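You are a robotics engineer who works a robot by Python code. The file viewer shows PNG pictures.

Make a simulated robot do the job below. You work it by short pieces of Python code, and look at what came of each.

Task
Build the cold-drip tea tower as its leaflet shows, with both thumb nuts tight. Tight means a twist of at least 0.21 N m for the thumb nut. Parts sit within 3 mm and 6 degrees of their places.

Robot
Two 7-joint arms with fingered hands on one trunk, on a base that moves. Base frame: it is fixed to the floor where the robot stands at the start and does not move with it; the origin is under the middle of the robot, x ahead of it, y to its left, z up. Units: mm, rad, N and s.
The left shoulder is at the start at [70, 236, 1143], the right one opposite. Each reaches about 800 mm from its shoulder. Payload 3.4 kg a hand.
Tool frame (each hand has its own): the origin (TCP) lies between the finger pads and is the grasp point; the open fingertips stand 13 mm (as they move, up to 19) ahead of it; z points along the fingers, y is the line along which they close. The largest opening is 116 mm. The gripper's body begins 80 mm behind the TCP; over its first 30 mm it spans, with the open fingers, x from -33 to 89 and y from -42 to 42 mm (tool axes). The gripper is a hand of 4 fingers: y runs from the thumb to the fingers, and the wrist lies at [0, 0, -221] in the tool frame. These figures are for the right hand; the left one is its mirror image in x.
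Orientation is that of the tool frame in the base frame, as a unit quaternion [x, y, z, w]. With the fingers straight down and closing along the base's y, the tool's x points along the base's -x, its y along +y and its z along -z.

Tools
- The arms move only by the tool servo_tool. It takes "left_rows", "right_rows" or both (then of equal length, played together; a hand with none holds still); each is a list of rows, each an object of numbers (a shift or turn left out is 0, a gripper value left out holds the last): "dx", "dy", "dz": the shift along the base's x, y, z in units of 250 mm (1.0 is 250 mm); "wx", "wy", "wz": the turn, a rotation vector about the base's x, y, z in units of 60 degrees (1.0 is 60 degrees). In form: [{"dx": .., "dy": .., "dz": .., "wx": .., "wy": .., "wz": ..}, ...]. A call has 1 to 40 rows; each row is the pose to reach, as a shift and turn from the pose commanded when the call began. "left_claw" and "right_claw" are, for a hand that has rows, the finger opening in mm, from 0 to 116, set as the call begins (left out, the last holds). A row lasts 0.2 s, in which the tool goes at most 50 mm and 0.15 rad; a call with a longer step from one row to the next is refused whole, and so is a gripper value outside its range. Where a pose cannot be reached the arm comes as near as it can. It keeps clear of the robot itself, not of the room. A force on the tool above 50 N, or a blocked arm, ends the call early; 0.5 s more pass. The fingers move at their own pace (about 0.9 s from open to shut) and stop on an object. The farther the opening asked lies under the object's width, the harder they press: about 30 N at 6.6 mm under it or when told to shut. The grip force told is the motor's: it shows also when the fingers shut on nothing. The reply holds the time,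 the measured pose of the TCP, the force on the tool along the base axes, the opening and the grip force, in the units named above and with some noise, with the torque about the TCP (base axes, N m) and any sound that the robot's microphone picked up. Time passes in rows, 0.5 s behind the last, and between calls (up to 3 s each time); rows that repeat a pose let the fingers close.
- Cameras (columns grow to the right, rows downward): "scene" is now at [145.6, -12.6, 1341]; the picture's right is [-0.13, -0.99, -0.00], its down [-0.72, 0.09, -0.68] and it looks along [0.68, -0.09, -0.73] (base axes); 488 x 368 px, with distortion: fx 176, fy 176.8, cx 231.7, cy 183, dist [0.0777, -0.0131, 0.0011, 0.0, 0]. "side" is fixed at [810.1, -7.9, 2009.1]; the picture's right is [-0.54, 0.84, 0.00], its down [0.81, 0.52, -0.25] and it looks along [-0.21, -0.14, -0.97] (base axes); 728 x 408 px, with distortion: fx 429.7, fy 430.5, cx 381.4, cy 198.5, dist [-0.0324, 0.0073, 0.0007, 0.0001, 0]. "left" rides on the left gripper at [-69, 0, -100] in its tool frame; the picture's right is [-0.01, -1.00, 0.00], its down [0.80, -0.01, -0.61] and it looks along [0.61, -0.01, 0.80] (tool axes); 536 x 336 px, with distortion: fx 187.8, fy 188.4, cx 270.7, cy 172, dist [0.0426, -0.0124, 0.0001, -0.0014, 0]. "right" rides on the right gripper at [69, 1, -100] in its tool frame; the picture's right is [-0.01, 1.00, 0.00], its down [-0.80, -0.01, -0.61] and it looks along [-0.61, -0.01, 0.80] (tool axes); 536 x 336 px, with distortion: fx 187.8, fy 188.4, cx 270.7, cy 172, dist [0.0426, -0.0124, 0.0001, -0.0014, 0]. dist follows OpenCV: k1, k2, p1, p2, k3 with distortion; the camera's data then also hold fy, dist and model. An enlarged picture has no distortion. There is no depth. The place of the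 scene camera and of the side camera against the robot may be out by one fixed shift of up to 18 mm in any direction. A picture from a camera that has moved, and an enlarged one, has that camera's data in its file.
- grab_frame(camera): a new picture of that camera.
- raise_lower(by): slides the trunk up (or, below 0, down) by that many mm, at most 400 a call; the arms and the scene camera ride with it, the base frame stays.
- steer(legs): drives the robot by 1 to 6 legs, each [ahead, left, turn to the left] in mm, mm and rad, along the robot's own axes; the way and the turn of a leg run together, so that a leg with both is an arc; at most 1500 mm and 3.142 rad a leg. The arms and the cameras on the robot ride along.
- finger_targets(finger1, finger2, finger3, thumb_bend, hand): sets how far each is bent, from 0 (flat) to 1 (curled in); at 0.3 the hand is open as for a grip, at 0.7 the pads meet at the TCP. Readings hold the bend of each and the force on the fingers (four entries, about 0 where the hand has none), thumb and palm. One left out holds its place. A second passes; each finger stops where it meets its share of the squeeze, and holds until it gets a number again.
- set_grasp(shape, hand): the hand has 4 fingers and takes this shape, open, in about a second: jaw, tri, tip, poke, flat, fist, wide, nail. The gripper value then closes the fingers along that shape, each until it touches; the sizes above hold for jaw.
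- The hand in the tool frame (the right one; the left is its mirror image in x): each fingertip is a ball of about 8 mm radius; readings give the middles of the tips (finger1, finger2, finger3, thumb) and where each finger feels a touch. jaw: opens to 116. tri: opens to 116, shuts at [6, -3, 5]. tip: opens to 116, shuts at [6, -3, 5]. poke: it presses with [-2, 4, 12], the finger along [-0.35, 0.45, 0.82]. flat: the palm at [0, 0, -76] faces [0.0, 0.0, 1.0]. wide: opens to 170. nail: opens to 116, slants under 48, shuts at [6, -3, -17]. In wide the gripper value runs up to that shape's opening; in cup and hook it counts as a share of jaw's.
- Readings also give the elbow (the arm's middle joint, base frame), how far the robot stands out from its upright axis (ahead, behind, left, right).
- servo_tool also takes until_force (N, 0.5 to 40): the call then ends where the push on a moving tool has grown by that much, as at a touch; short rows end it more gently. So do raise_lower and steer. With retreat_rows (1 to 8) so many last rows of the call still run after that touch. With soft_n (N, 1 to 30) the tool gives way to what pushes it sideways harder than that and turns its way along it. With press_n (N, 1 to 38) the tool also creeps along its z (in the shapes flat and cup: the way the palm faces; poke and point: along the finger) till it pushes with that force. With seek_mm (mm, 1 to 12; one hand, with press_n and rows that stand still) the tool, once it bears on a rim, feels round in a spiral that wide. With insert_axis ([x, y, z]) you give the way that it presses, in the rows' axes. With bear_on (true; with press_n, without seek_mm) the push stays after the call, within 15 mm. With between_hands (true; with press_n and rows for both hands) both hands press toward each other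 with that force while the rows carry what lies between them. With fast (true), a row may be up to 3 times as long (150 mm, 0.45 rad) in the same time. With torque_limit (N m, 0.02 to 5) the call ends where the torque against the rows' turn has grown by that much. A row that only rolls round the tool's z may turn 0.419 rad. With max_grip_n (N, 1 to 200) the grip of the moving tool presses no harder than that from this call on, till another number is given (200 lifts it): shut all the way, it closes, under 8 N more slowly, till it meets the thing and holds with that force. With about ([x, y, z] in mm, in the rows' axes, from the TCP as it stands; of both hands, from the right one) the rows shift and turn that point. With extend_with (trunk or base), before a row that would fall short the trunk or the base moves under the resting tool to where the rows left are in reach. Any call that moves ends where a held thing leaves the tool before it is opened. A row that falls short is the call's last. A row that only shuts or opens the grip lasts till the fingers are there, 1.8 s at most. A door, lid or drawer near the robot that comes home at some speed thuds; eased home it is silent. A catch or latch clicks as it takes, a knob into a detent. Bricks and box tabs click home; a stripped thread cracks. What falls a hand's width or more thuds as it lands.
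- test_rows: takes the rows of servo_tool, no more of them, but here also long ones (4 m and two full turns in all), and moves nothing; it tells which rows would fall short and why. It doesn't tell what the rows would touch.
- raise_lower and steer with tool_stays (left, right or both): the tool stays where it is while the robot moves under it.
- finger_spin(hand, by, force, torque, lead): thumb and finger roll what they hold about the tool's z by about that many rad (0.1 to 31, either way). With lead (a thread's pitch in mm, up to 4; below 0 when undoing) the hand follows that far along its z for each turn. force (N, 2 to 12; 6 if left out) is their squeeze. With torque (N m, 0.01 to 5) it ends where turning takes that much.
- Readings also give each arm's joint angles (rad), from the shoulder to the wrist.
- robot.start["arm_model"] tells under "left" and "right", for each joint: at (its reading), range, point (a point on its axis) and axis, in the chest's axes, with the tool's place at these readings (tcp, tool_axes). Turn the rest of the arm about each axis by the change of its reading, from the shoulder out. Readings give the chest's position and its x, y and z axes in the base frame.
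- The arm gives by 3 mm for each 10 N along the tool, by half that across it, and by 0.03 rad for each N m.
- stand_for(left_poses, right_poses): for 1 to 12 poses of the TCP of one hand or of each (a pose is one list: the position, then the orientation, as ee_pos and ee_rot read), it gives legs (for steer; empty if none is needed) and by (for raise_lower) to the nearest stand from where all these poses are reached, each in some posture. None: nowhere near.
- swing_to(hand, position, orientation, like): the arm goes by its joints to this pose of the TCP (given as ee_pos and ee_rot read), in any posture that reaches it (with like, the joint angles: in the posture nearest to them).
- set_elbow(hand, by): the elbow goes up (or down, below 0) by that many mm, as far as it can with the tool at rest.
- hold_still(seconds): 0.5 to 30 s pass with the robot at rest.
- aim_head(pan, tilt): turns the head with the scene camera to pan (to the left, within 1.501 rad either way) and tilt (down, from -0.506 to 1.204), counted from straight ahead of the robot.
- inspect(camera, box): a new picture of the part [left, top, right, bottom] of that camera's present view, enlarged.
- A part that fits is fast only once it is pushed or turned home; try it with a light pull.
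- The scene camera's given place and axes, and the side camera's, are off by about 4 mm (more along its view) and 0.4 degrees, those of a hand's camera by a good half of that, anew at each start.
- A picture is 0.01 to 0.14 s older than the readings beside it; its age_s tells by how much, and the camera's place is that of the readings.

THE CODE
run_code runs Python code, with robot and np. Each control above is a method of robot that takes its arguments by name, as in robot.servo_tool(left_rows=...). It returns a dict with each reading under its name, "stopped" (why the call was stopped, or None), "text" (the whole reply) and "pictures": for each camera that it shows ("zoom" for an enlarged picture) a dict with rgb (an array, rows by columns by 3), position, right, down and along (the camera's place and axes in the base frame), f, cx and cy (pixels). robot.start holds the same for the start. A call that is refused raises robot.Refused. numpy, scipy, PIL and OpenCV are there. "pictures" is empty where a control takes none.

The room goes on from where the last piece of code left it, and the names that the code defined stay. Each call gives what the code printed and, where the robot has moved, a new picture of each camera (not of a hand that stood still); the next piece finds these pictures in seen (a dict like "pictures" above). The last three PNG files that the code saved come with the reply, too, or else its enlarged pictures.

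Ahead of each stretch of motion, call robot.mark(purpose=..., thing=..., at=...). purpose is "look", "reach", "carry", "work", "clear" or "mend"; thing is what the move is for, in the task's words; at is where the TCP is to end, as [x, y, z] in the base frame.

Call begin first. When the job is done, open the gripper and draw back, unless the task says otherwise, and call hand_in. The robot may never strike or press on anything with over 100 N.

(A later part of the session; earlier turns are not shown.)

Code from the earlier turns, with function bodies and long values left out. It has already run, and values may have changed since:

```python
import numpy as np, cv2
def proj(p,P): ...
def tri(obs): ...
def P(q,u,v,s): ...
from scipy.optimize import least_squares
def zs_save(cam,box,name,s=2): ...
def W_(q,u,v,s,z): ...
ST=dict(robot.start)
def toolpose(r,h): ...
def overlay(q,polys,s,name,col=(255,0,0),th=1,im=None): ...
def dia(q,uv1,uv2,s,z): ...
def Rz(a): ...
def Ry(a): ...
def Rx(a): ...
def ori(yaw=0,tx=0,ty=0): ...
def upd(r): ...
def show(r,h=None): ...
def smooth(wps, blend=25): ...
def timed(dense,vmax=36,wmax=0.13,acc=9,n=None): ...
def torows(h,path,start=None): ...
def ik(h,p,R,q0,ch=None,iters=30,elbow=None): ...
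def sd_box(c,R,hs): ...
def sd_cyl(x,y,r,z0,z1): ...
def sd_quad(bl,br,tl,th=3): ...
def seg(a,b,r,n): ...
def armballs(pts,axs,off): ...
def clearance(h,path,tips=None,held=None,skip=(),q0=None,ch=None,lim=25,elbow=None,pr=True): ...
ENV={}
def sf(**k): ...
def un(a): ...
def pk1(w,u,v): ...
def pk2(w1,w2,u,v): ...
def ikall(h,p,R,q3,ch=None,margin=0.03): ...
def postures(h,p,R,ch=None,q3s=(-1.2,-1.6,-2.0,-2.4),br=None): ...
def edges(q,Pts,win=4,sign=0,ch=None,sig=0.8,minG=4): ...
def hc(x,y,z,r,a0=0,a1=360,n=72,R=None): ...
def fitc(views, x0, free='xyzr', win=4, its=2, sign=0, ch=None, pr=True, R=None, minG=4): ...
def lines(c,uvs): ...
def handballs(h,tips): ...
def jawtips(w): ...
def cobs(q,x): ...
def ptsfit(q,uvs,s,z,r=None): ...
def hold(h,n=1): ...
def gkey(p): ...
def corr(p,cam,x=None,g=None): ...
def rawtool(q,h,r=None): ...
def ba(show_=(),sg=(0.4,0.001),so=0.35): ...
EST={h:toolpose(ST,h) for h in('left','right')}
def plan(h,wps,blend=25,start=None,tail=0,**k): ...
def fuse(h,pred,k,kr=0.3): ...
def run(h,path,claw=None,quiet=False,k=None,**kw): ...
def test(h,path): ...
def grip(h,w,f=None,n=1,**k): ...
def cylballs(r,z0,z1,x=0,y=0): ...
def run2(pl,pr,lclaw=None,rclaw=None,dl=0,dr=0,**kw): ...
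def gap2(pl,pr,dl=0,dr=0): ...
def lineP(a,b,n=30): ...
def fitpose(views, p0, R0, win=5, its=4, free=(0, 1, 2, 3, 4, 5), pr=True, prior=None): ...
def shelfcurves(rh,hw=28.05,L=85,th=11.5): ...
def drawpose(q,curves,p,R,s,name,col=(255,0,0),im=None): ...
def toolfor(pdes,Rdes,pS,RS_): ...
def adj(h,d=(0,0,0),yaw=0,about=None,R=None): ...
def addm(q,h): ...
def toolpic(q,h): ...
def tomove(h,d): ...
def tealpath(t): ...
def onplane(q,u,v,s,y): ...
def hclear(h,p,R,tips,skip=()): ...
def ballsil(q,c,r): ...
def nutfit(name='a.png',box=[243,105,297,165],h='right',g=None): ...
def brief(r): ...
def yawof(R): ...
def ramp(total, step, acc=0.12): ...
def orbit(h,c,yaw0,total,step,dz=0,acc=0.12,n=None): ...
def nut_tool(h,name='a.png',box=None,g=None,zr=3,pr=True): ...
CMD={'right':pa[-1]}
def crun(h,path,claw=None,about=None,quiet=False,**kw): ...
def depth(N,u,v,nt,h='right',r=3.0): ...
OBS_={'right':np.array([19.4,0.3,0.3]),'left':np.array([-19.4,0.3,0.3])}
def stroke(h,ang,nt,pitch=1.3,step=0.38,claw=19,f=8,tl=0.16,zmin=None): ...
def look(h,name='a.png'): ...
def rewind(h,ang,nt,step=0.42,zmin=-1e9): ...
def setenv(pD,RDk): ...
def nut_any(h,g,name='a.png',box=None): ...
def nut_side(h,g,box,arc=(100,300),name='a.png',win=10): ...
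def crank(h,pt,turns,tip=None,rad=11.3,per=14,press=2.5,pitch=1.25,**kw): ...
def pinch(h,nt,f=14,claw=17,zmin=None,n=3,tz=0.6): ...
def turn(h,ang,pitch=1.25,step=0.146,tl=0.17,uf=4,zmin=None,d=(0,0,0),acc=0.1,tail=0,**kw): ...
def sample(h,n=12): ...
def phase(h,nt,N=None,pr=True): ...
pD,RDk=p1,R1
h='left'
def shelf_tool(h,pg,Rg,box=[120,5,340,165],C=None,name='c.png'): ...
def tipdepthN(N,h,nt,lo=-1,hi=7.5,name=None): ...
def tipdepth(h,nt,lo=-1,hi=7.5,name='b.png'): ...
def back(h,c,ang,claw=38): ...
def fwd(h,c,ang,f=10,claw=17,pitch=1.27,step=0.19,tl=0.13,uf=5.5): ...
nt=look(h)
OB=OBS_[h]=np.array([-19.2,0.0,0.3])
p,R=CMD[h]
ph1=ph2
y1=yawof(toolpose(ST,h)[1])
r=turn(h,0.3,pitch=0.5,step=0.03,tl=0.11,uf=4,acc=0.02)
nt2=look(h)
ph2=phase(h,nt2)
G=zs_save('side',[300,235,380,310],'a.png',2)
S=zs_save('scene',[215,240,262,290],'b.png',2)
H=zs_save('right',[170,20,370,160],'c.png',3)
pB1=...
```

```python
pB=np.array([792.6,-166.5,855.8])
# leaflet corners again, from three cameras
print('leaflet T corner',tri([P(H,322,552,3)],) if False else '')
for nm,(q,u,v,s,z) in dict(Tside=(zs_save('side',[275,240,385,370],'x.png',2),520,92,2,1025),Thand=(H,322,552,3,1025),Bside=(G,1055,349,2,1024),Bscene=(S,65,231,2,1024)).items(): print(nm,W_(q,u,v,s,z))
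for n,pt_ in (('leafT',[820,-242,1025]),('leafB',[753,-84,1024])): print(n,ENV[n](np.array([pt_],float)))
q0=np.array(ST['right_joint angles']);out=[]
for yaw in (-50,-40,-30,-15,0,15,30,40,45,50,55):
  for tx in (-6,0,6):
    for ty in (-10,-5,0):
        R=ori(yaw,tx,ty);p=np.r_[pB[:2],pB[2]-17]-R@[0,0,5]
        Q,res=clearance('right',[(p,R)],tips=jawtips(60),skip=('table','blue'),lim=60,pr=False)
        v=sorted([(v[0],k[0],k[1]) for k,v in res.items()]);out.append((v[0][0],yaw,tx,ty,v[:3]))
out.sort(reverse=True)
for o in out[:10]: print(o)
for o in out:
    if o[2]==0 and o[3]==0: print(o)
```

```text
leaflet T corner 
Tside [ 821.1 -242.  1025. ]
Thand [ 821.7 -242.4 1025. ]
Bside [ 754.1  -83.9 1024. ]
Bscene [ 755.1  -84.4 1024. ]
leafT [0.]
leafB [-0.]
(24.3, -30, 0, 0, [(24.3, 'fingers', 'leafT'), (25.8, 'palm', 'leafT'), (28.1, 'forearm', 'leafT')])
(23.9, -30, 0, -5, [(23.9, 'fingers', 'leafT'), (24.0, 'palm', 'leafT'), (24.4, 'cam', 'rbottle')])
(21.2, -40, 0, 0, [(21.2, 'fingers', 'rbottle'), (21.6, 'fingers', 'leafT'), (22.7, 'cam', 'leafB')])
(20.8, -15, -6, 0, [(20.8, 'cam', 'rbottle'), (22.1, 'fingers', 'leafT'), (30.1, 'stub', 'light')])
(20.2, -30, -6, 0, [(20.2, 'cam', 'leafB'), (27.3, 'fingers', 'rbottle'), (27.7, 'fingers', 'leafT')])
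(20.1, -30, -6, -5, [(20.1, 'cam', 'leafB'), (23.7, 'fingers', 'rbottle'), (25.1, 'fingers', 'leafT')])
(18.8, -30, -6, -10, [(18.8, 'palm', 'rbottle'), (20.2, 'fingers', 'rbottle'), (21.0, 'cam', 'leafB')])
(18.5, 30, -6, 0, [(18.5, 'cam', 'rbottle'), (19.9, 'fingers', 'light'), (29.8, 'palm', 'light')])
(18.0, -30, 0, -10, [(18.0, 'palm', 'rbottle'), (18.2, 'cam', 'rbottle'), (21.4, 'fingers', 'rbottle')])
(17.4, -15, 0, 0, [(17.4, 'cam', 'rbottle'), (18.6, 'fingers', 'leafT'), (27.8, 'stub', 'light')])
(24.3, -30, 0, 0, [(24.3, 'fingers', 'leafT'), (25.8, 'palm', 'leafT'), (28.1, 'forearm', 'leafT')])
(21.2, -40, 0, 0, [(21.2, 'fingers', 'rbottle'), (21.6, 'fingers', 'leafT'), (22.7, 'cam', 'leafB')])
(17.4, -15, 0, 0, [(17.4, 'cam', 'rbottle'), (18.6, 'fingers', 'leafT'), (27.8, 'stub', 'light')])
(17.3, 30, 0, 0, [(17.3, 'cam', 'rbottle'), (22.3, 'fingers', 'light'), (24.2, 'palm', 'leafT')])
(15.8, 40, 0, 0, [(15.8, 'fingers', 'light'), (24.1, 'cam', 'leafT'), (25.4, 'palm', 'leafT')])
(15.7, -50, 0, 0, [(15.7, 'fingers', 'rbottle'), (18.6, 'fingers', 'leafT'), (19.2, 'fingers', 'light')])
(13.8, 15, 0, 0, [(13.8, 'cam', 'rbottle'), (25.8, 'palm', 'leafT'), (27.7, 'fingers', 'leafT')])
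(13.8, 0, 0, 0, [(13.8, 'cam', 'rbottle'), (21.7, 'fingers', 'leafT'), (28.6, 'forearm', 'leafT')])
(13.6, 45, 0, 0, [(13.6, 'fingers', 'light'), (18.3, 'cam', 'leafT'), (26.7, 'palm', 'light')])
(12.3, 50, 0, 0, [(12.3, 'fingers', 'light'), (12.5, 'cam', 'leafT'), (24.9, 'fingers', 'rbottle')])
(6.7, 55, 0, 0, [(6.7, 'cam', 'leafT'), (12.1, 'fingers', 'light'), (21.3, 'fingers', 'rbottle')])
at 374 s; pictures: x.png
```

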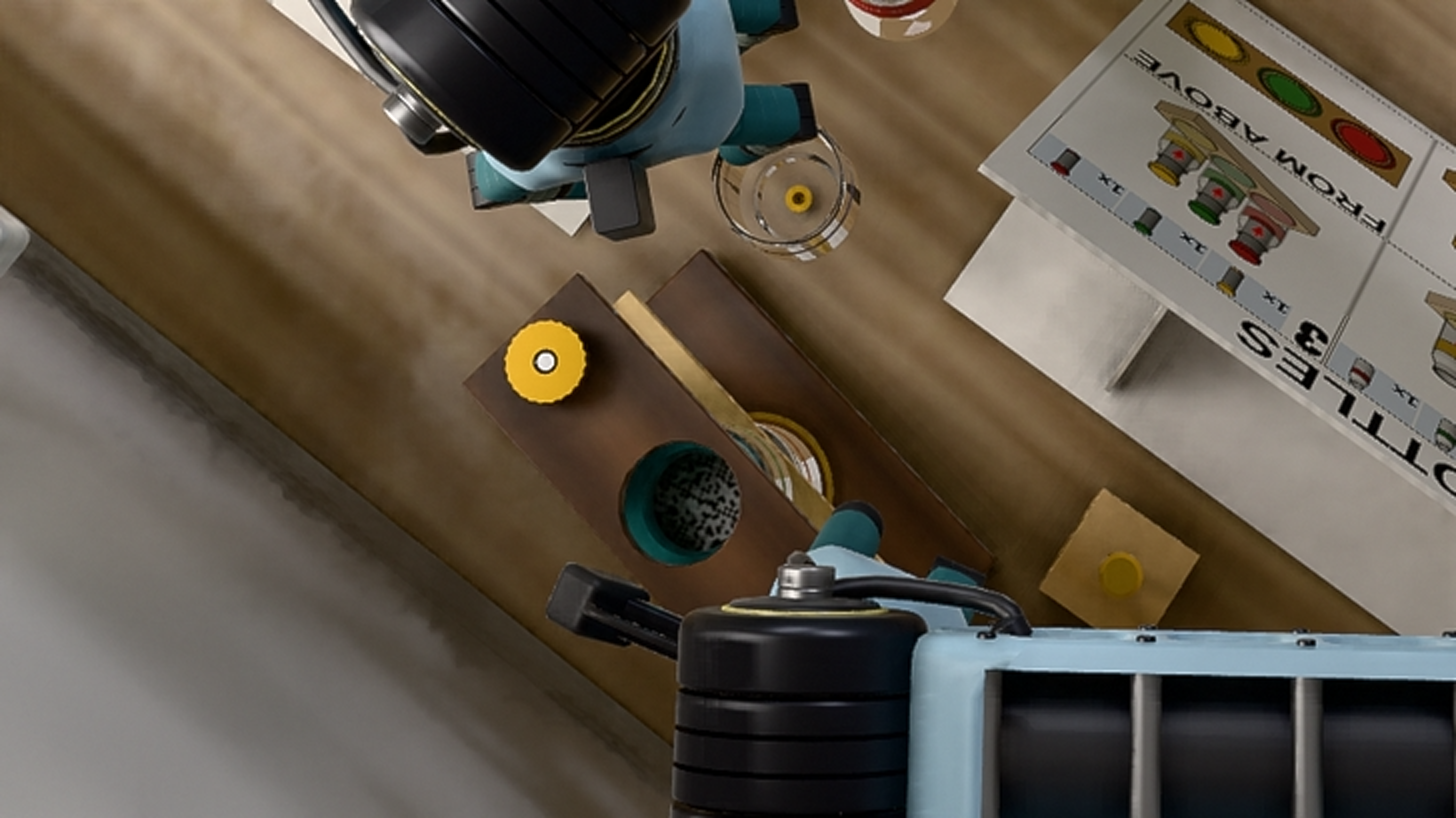

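```python
HB=np.vstack(list(handballs('right',jawtips(58)).values()))
names=['leafB','leafT','ribsT','rbottle','light','dark','postR','green']
def hc_(p,R,HB=HB):
    X=HB[:,:3]@R.T+p;return min((float((ENV[n](X)-HB[:,3]).min()),n) for n in names)
for z in (1060,1030,1000,970,940,910,880,860,844):
    row=[]
    for yaw in (-20,-30,-40):
        R=ori(yaw);b=max((hc_(np.array([x,y,z]),R),x,y) for x in range(766,812,3) for y in range(-181,-140,3))
        row.append((yaw,round(b[0][0],1),b[1],b[2],round(hc_(np.r_[pB[:2],z],R)[0],1)))
    print(z,row)
L=zs_save('side',[515,275,580,325],'a.png',2)
pL,_=fitpose([(L,[hc(0,0,0,30),hc(0,0,0,5.5)])],[547.9,373.4,782],np.eye(3),win=6,free=(0,1))
overlay(L,[hc(*pL,30),hc(*pL,5.5)],2,'a.png')
print(robot.start.keys())
```

```text
1060 [(-20, 50.5, 766, -178, 40.3), (-30, 55.2, 766, -181, 42.2), (-40, 57.9, 766, -181, 38.2)]
1030 [(-20, 38.1, 766, -175, 29.1), (-30, 42.0, 766, -178, 31.9), (-40, 46.9, 766, -181, 29.0)]
1000 [(-20, 34.5, 802, -142, 20.8), (-30, 35.4, 790, -154, 24.6), (-40, 36.9, 766, -172, 23.4)]
970 [(-20, 33.4, 802, -142, 12.9), (-30, 33.2, 793, -145, 17.1), (-40, 34.8, 781, -154, 21.3)]
940 [(-20, 24.5, 790, -148, 7.5), (-30, 26.2, 784, -151, 9.5), (-40, 24.7, 781, -157, 15.3)]
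910 [(-20, 22.4, 784, -151, 9.7), (-30, 21.7, 784, -151, 7.7), (-40, 16.7, 781, -160, 9.7)]
880 [(-20, 23.6, 784, -145, 11.6), (-30, 18.7, 787, -157, 13.5), (-40, 15.3, 796, -163, 10.9)]
860 [(-20, 28.6, 787, -154, 18.2), (-30, 24.7, 796, -163, 21.0), (-40, 17.8, 796, -166, 16.1)]
844 [(-20, 29.1, 793, -154, 20.0), (-30, 28.0, 793, -163, 24.7), (-40, 21.7, 793, -166, 21.4)]
pose [547.26, 372.99, 782.0] rot deg [0.0, 0.0, 0.0] med px 0.43 n 36
dict_keys(['stopped', 'text', 'time', 'left_ee_pos', 'left_ee_rot', 'left_wrist_force', 'left_torque', 'left_grip_width', 'left_gripper_force', 'left_shape', 'left_bend', 'left_finger forces', 'left_fingertips', 'left_joint angles', 'left_elbow', 'right_ee_pos', 'right_ee_rot', 'right_wrist_force', 'right_torque', 'right_grip_width', 'right_gripper_force', 'right_shape', 'right_bend', 'right_finger forces', 'right_fingertips', 'right_joint angles', 'right_elbow', 'trunk travel left (down, up)', 'robot x, y, heading', 'stands out', 'chest position', 'chest axes', 'head pan, tilt', 'pictures', 'arm_model'])
at 374 s; pictures: a.png
```

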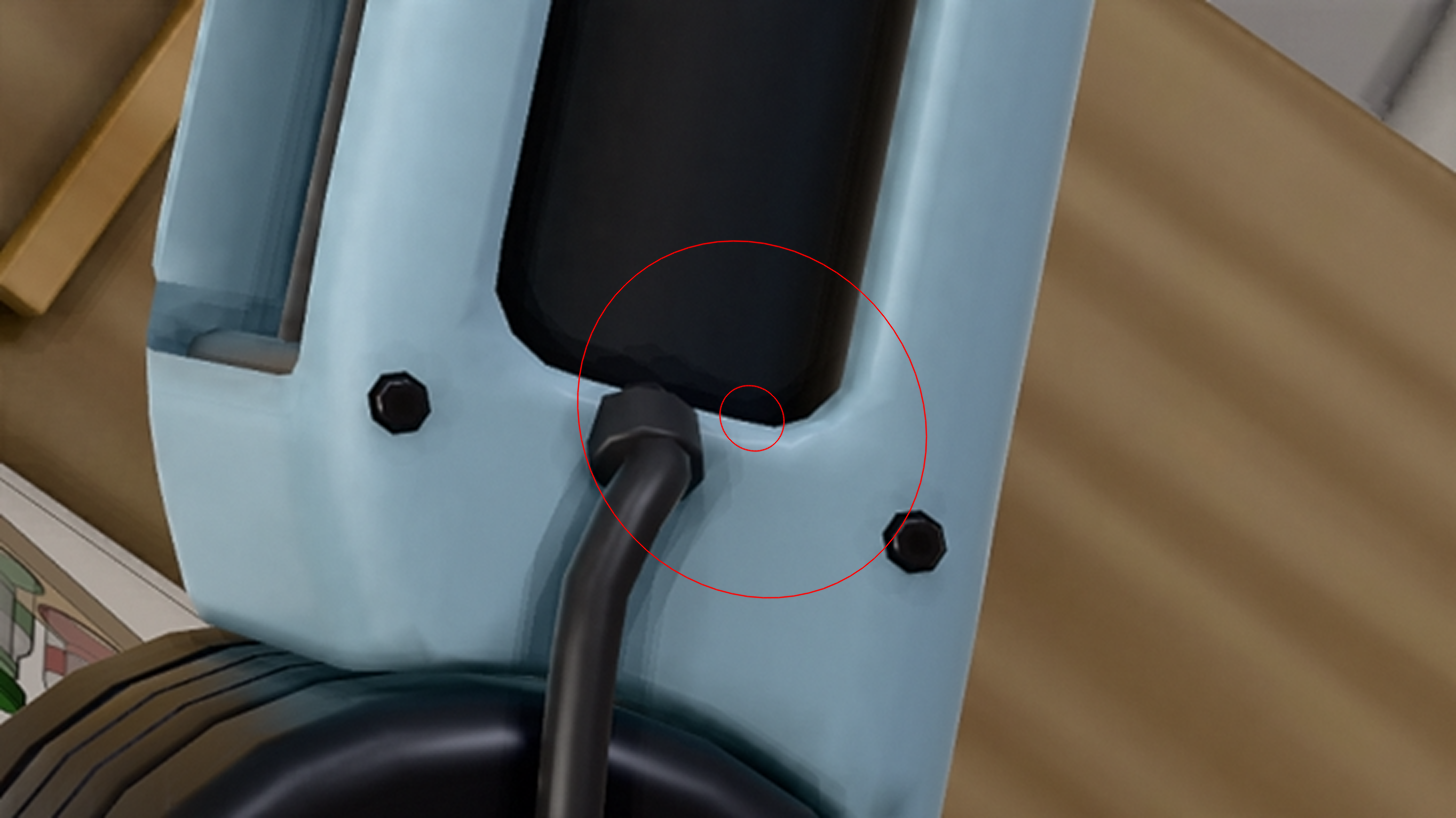

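```python
pLid=np.array([547.9,373.4,782.0]);pPin=np.array([850,41.2,881.])
ENV['nutR']=sd_cyl(*(pD+RDk@[-68,0,0])[:2],14.3,1028.5,1043.5);ENV['nutLL']=sd_cyl(*(pD+RDk@[68,0,0])[:2],14.3,1028.5,1043.5)
for yaw in range(-90,200,15):
    R=ori(yaw)
    a=min(hclear('left',pLid+[0,0,dz],R,jawtips(66),skip=('table','lid'))[0] for dz in (0,40,80,150,220))
    p=pPin-R@np.array([-19,0,0])
    b=min(hclear('left',p+[0,0,dz],R,jawtips(30),skip=('table','pin'))[0] for dz in (0,30,60,90,120,150))
    print(yaw,'lid',a,'pin',b)
EST['right']=toolpose(ST,'right');CMD['right']=EST['right']
paR=plan('right',[(np.array([790,-160,1035.]),ori(-22),30),(np.array([787,-153,990.]),ori(-28)),(np.array([785,-151,940.]),ori(-26)),(np.array([785,-151,910.]),ori(-23)),(np.array([788,-157,887.]),ori(-23))],vmax=26,acc=7,tail=1)
QR,_=clearance('right',paR,tips=jawtips(58),lim=30)
print(np.round([np.r_[p,yawof(R)] for p,R in paR]))
```

```text
-90 lid (22.2, 'fingers', 'footB') pin (29.4, 'fingers', 'leafB')
-75 lid (24.4, 'fingers', 'footB') pin (22.4, 'fingers', 'leafB')
-60 lid (32.3, 'fingers', 'footB') pin (11.7, 'cam', 'dark')
-45 lid (43.0, 'fingers', 'footB') pin (10.1, 'cam', 'dark')
-30 lid (50.2, 'cam', 'leafB') pin (15.8, 'stub', 'leafB')
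-15 lid (46.8, 'cam', 'leafB') pin (10.5, 'stub', 'leafB')
0 lid (41.4, 'fingers', 'footB') pin (9.4, 'stub', 'leafB')
15 lid (32.1, 'fingers', 'footB') pin (12.5, 'stub', 'leafB')
30 lid (24.9, 'fingers', 'footB') pin (19.8, 'stub', 'leafB')
45 lid (22.1, 'fingers', 'footB') pin (18.9, 'fingers', 'leafB')
60 lid (26.4, 'fingers', 'footB') pin (20.2, 'fingers', 'leafB')
75 lid (26.9, 'fingers', 'footB') pin (11.1, 'fingers', 'light')
90 lid (22.2, 'fingers', 'footB') pin (14.0, 'fingers', 'light')
105 lid (24.4, 'fingers', 'footB') pin (20.7, 'palm', 'dark')
120 lid (32.3, 'fingers', 'footB') pin (7.0, 'stub', 'dark')
135 lid (43.0, 'fingers', 'footB') pin (3.0, 'stub', 'dark')
150 lid (54.6, 'fingers', 'footB') pin (18.8, 'stub', 'dark')
165 lid (52.2, 'fingers', 'footB') pin (17.1, 'cam', 'leafB')
180 lid (41.4, 'fingers', 'footB') pin (10.4, 'fingers', 'light')
195 lid (32.1, 'fingers', 'footB') pin (16.6, 'fingers', 'light')
rows 19 ik err 0.0 q end [1.05, 0.46, -1.62, 1.76, 1.06, -1.4, 0.19] elbow [ 700.2 -441.3 1174.8]
   [(17.1, 'stub', 'dark', 17), (17.9, 'fingers', 'blue', 17), (19.7, 'fingers', 'leafT', 16), (24.3, 'palm', 'leafB', 14), (28.0, 'fingers', 'rbottle', 15), (28.2, 'fingers', 'leafB', 13)]
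[[ 801. -186. 1083.   43.]
 [ 801. -185. 1080.   39.]
 [ 800. -183. 1076.   34.]
 [ 798. -180. 1071.   27.]
 [ 797. -177. 1066.   20.]
 [ 796. -174. 1060.   12.]
 [ 795. -171. 1055.    5.]
 [ 793. -168. 1050.   -2.]
 [ 792. -165. 1044.   -9.]
 [ 791. -162. 1039.  -17.]
 [ 789. -158. 1023.  -23.]
 [ 788. -154.  997.  -27.]
 [ 786. -152.  972.  -27.]
 [ 785. -151.  947.  -26.]
 [ 785. -151.  922.  -24.]
 [ 786. -153.  904.  -23.]
 [ 787. -156.  892.  -23.]
 [ 788. -157.  887.  -23.]
 [ 788. -157.  887.  -23.]]
at 374 s; pictures: none, as the robot has not moved
```

```python
p,R=EST['left'];YLd=-35
pLh=pLid+[0,0,48]
paL=plan('left',[(p+[0,0,50],R,30),(np.array([670,265,1088.]),ori(-50),90),(pLid+[2,-2,150],ori(YLd),60),(pLh,ori(YLd))],vmax=42,acc=10,tail=1)
QL,_=clearance('left',paL,tips=jawtips(66),lim=40,skip=('postL',));print(np.round(np.array(QL)[::3],2))
print(test('left',paL));gap2(paL,paR,dl=3,dr=4)
```

```text
rows 23 ik err 2.7 q end [1.48, 2.07, -2.46, 2.01, -2.07, 0.7, -2.04] elbow [ 360.1  375.4 1291.5]
   [(10.0, 'fingers', 'dark', 0), (17.5, 'fingers', 'nutLL', 0), (38.9, 'fingers', 'lid', 22)]
[[ 1.5  0.4 -1.6  1.5 -1.6  1.6 -1.9]
 [ 1.6  0.6 -1.5  1.7 -1.6  1.6 -1.8]
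 [ 1.5  1.1 -1.5  2.1 -1.6  1.6 -1.7]
 [ 1.5  1.6 -1.5  2.4 -1.6  1.6 -1.7]
 [ 1.4  2.1 -1.6  2.5 -1.6  1.5 -2. ]
 [ 1.4  2.3 -1.9  2.4 -1.8  1.1 -2.1]
 [ 1.4  2.2 -2.2  2.1 -2.   0.8 -2.1]
 [ 1.5  2.1 -2.5  2.  -2.1  0.7 -2. ]]
every row is in reach
gap between arms 84 at row 5
at 374 s; pictures: scene, side
```

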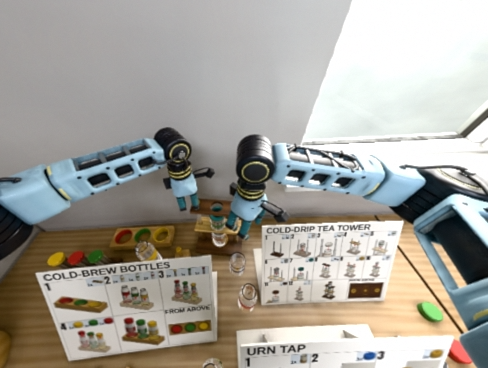

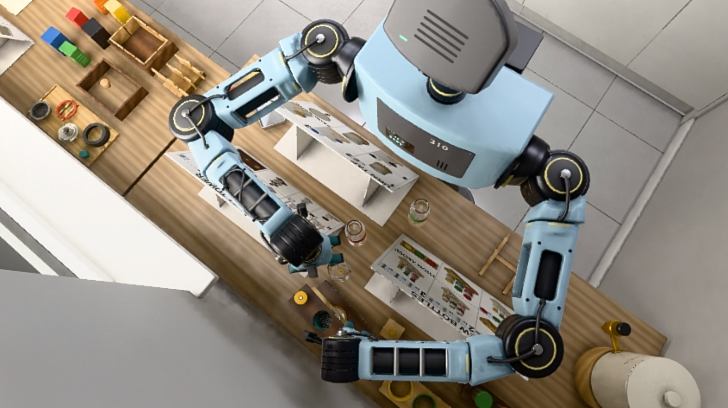

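```python
paL=plan('left',[(p+[0,0,50],R,30),(np.array([715,300,1088.]),ori(-50),80),(np.array([600,385,1010.]),ori(-40),60),(pLid+[2,2,120],ori(YLd),40),(pLh,ori(YLd))],vmax=42,acc=10,tail=1)
QL,res=clearance('left',paL,tips=jawtips(46),lim=40,skip=('postL',))
assert min([v[0] for k,v in res.items() if k[1] not in('dark','nutLL','lid')]+[99])>20
robot.mark(purpose='reach',thing='blue-band glass (right hand) and lid (left hand)',at=paR[-1][0].round(0).tolist())
r=run2(paL,paR,lclaw=46,rclaw=58,dl=3,dr=5,max_grip_n=13)
H=zs_save('right',[200,55,340,185],'a.png',3);tp=toolpic(H,'right');pm,Rm=toolpose(ST,'right')
gB,_=fitpose([(tp,[hc(0,0,0,28.7)])],Rm.T@(pB-pm),Rm.T,win=8,free=(0,1,2),its=5)
drawpose(tp,[hc(0,0,0,28.7),hc(0,0,-80,28.7),hc(0,0,-91,20.3),hc(0,0,-88,6)],gB,Rm.T,3,'a.png');print(pm+Rm@gB)
HL=zs_save('left',[200,40,340,170],'b.png',3);tl=toolpic(HL,'left');pl,Rl=toolpose(ST,'left')
overlay(tl,[(hc(*pLid,30)-pl)@Rl,(hc(*pLid,5.5)-pl)@Rl],3,'b.png')
G=zs_save('side',[275,240,385,370],'c.png',2)
```

```text
rows 23 ik err 0.0 q end [1.51, 2.09, -2.47, 2.01, -2.07, 0.72, -2.05] elbow [ 356.3  373.5 1288.6]
   [(7.6, 'fingers', 'nutLL', 0), (8.6, 'fingers', 'dark', 0), (37.0, 'fingers', 'lid', 21)]
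t 380.9 stopped: None
left [548.6 373.4 830. ] yaw -35.5 zaxis [0.005, -0.004, -1.0] F [-1.0, 0.1, 0.1] T [0.04, 0.04, -0.01] w 46.0 gf 0.1 jaw
   tips [[-19.4, 31.2, 5.2], [18.9, 30.9, 4.9], [19.0, -31.7, 5.1], [-19.1, -31.1, 4.4]] ff [0.0, 0.0, 0.1, 0.0, 0.0, 0.1] bend [0.54, 0.54, 0.54, 0.54]
   q [1.382, 2.032, -2.402, 2.011, -2.051, 0.648, -2.011] elbow [369.9, 381.6, 1302.7]
right [ 787.4 -155.   888.6] yaw -23.0 zaxis [0.002, -0.002, -1.0] F [-0.4, -0.5, 0.4] T [0.0, 0.01, -0.01] w 57.5 gf 0.0 tip
   tips [[19.1, 37.8, 4.4], [-19.3, 37.1, 4.6], [-19.2, -37.0, 4.8], [19.5, -36.8, 4.6]] ff [0.0, 0.0, 0.0, 0.0, 0.0, 0.0] bend [0.5, 0.5, 0.5, 0.5]
   q [1.052, 0.464, -1.616, 1.773, 1.054, -1.403, 0.194] elbow [697.3, -440.6, 1171.1]
  > left joints allow a turn about the tool's z of: [1.222, -5.411]
  > right joints allow a turn about the tool's z of: [3.665, -3.316]
  chest [409.2, -107.5, 1303.2] base [405.7, -108.7, 0.001]
  est [548.2 373.4 830. ] [ 787.7 -156.   887.8]
pose [-12.34, -8.73, 40.09] rot deg [0.0, 0.0, 0.0] med px 0.28 n 47
[ 795.4 -167.9  848.6]
at 381 s; pictures: scene, right, left, side, a.png, b.png, c.png
```

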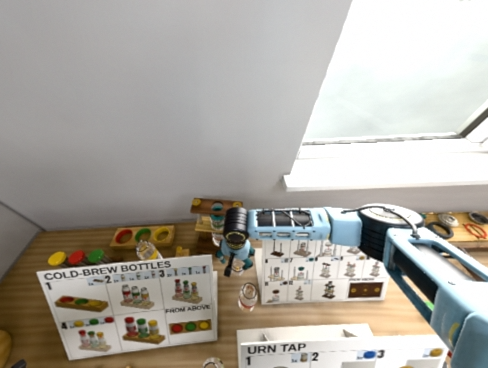

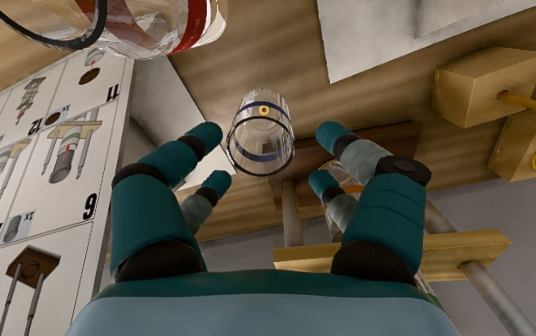

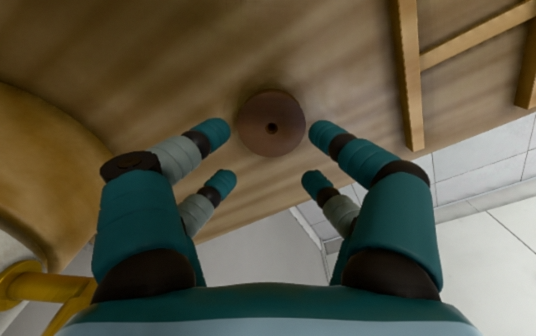

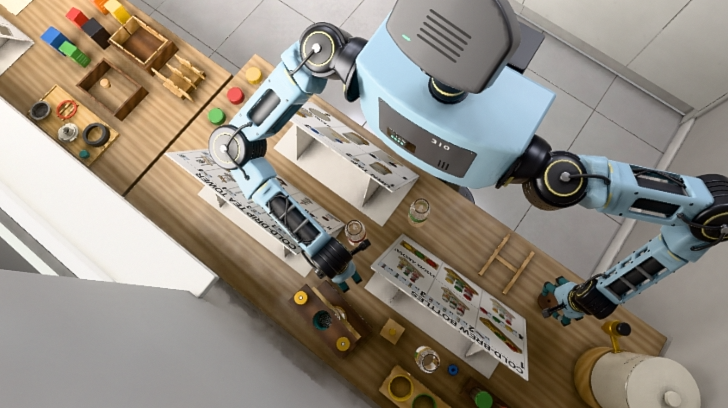

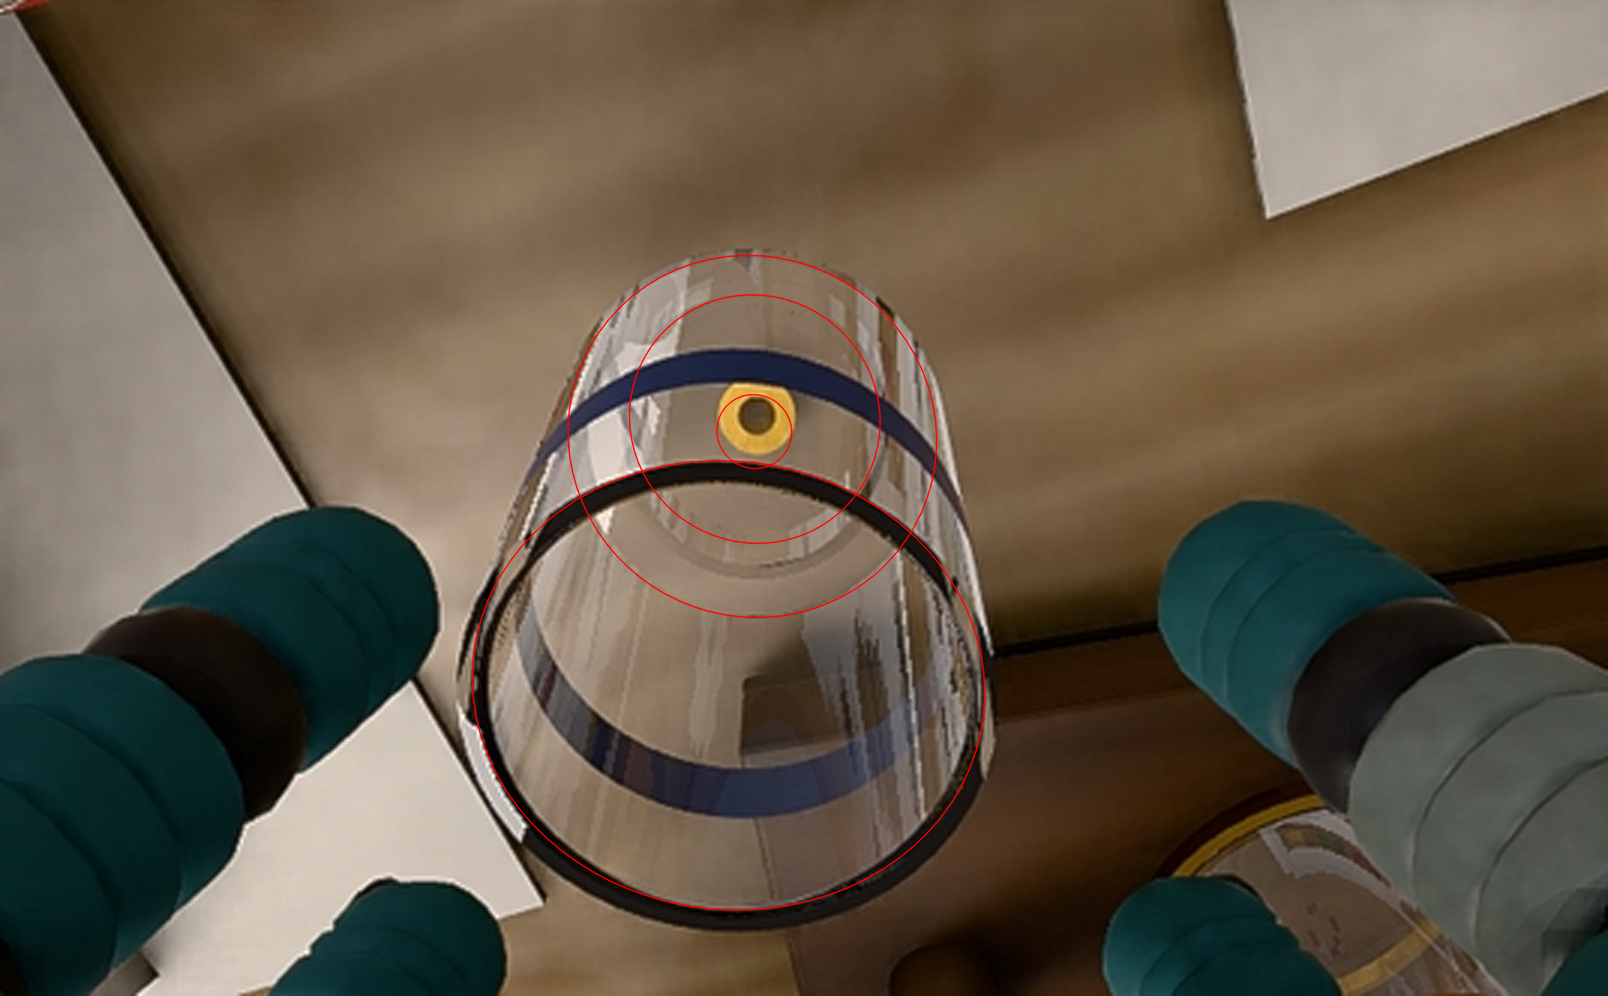

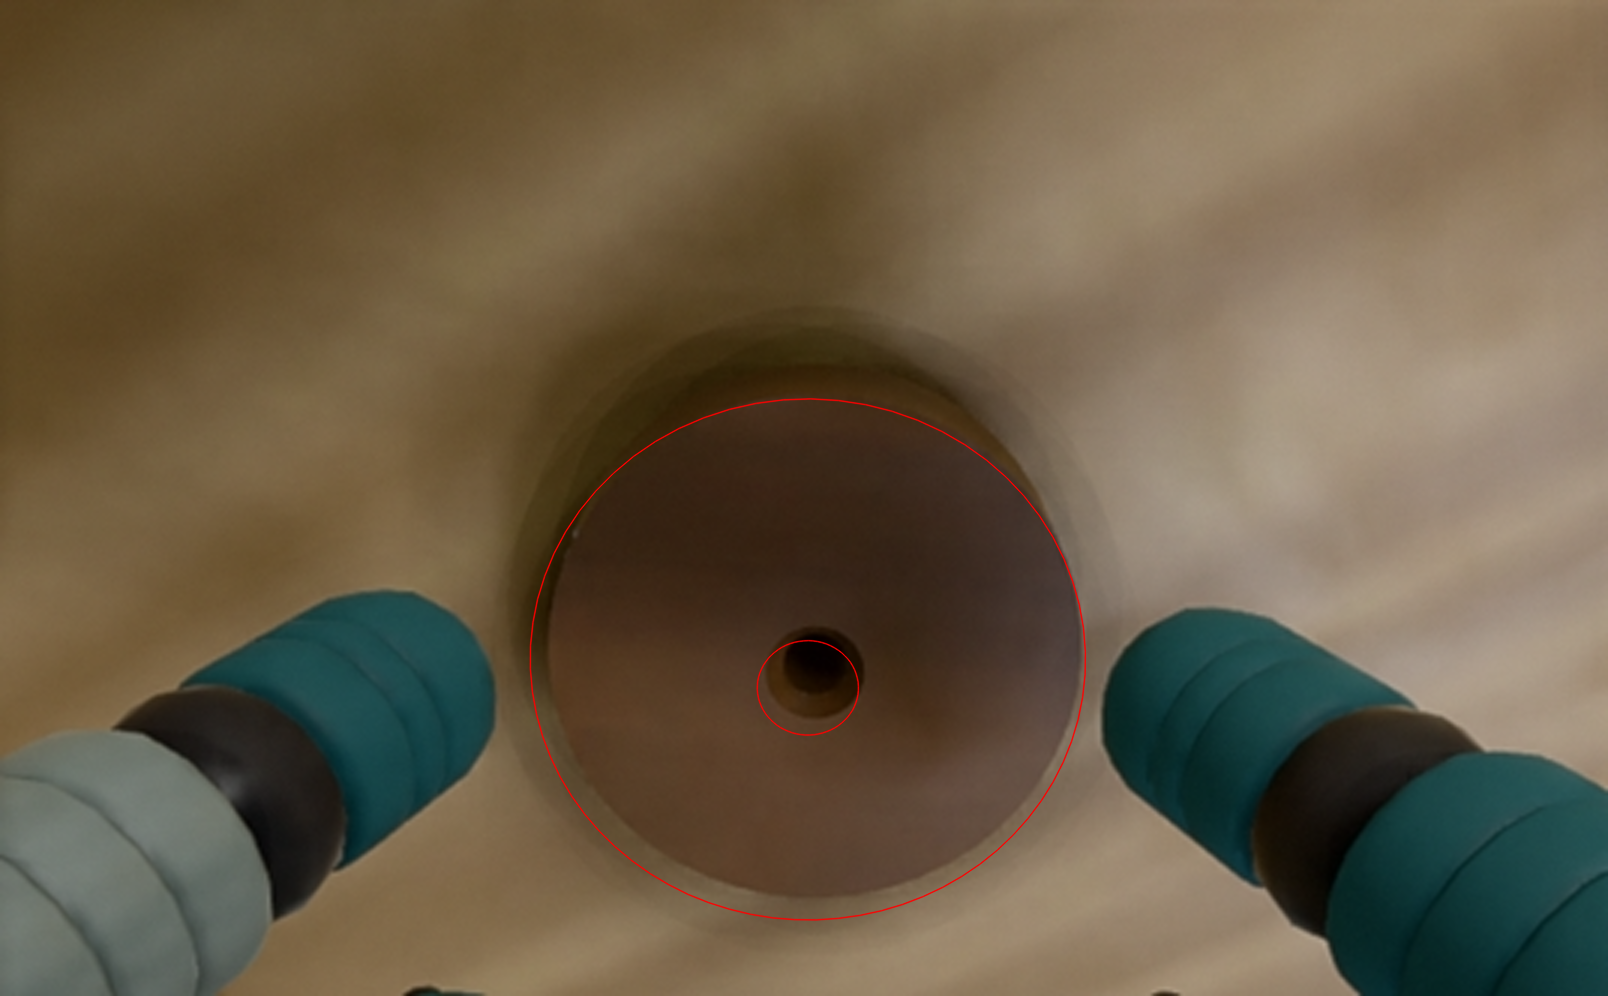

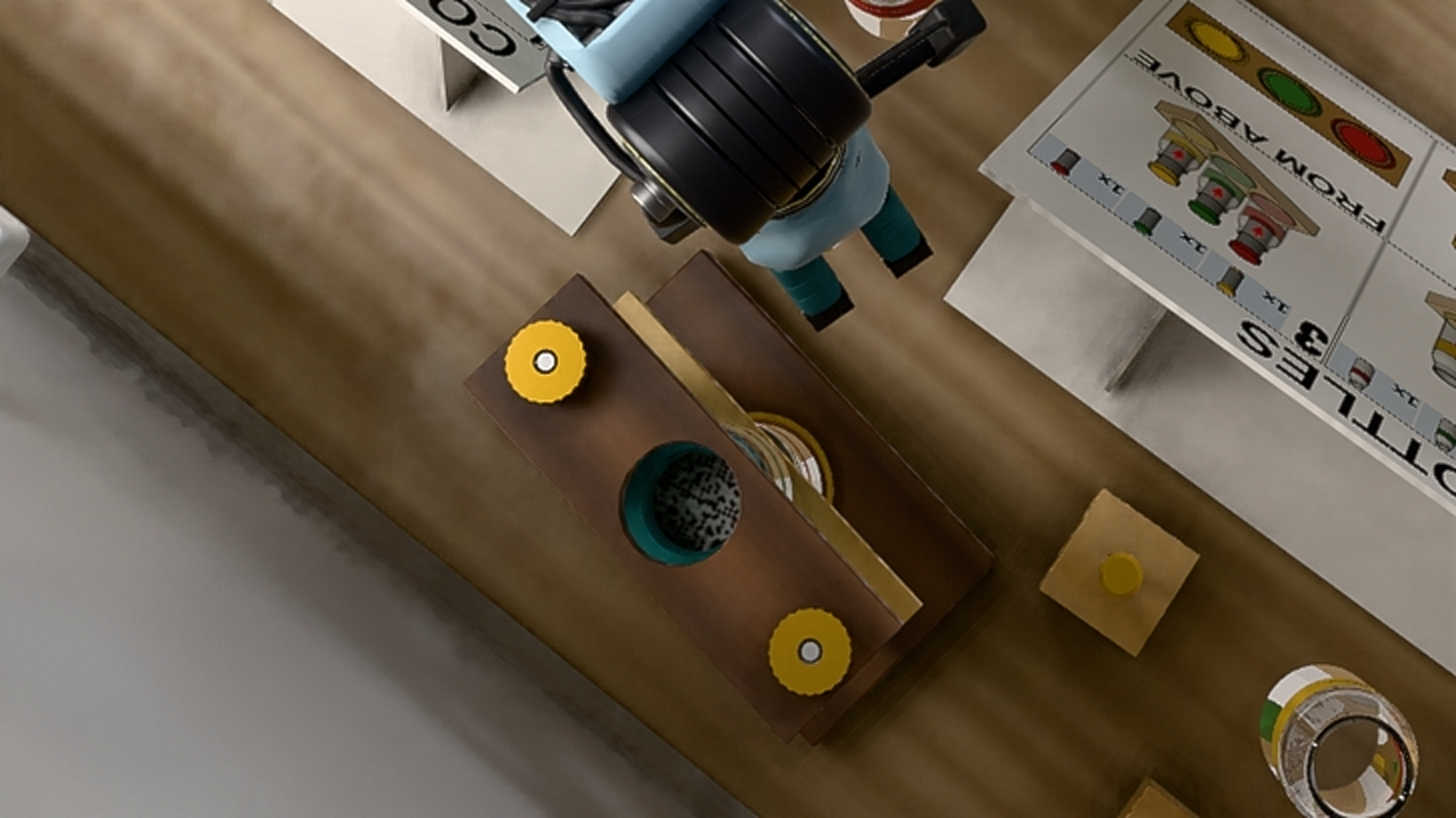

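```python
def circfit(tp,pts,s,r,g,Rv):
    def f(x):
        uv=(proj(tp,hc(0,0,0,r,n=1440)@Rv.T+x)+0.5)*s-0.5
        return [np.linalg.norm(uv-np.array(p),axis=1).min() for p in pts]
    return least_squares(f,g,diff_step=1e-2,x_scale=1).x
C2=[hc(0,0,0,28.7),hc(0,0,0,26.4)]
g0=Rm.T@(pB-pm);print('expected',g0)
gB,_=fitpose([(tp,C2)],[-9.6,-8.5,33.5],Rm.T,win=2.5,free=(0,1,2),its=4)
drawpose(tp,C2+[hc(0,0,-80,28.7),hc(0,0,-91,20.3),hc(0,0,-88,6)],gB,Rm.T,3,'a.png');print(pm+Rm@gB)
for rr in (28.2,28.7,29.2):
    gL,_=fitpose([(tl,[hc(0,0,0,rr)])],Rl.T@(pLid-pl)+[-1.5,-0.8,0],Rl.T,win=5,free=(0,1,2),its=5);print(rr,pl+Rl@gL)
gL,_=fitpose([(tl,[hc(0,0,0,28.7)])],gL,Rl.T,win=3,free=(0,1,2))
drawpose(tl,[hc(0,0,0,28.7),hc(0,0,0,5.3),hc(0,0,-10,28.7),hc(0,0,-8,3.6)],gL,Rl.T,3,'b.png')
S=zs_save('scene',[296,283,316,298],'c.png',2)
```

```text
expected [-9.2 -8.5 32.8]
pose [-9.3, -8.35, 31.92] rot deg [0.0, 0.0, 0.0] med px 0.23 n 109
[ 792.8 -166.4  856.7]
pose [-1.93, -1.12, 45.74] rot deg [0.0, 0.0, 0.0] med px 0.11 n 67
28.2 [549.8 371.2 784.3]
pose [-0.76, -1.14, 48.32] rot deg [0.0, 0.0, 0.0] med px 0.11 n 67
28.7 [548.8 371.8 781.7]
pose [0.4, -1.16, 50.91] rot deg [0.0, 0.0, 0.0] med px 0.11 n 67
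29.2 [547.9 372.5 779.1]
pose [-0.76, -1.14, 48.32] rot deg [0.0, 0.0, 0.0] med px 0.11 n 67
at 381 s; pictures: a.png, b.png, c.png
```

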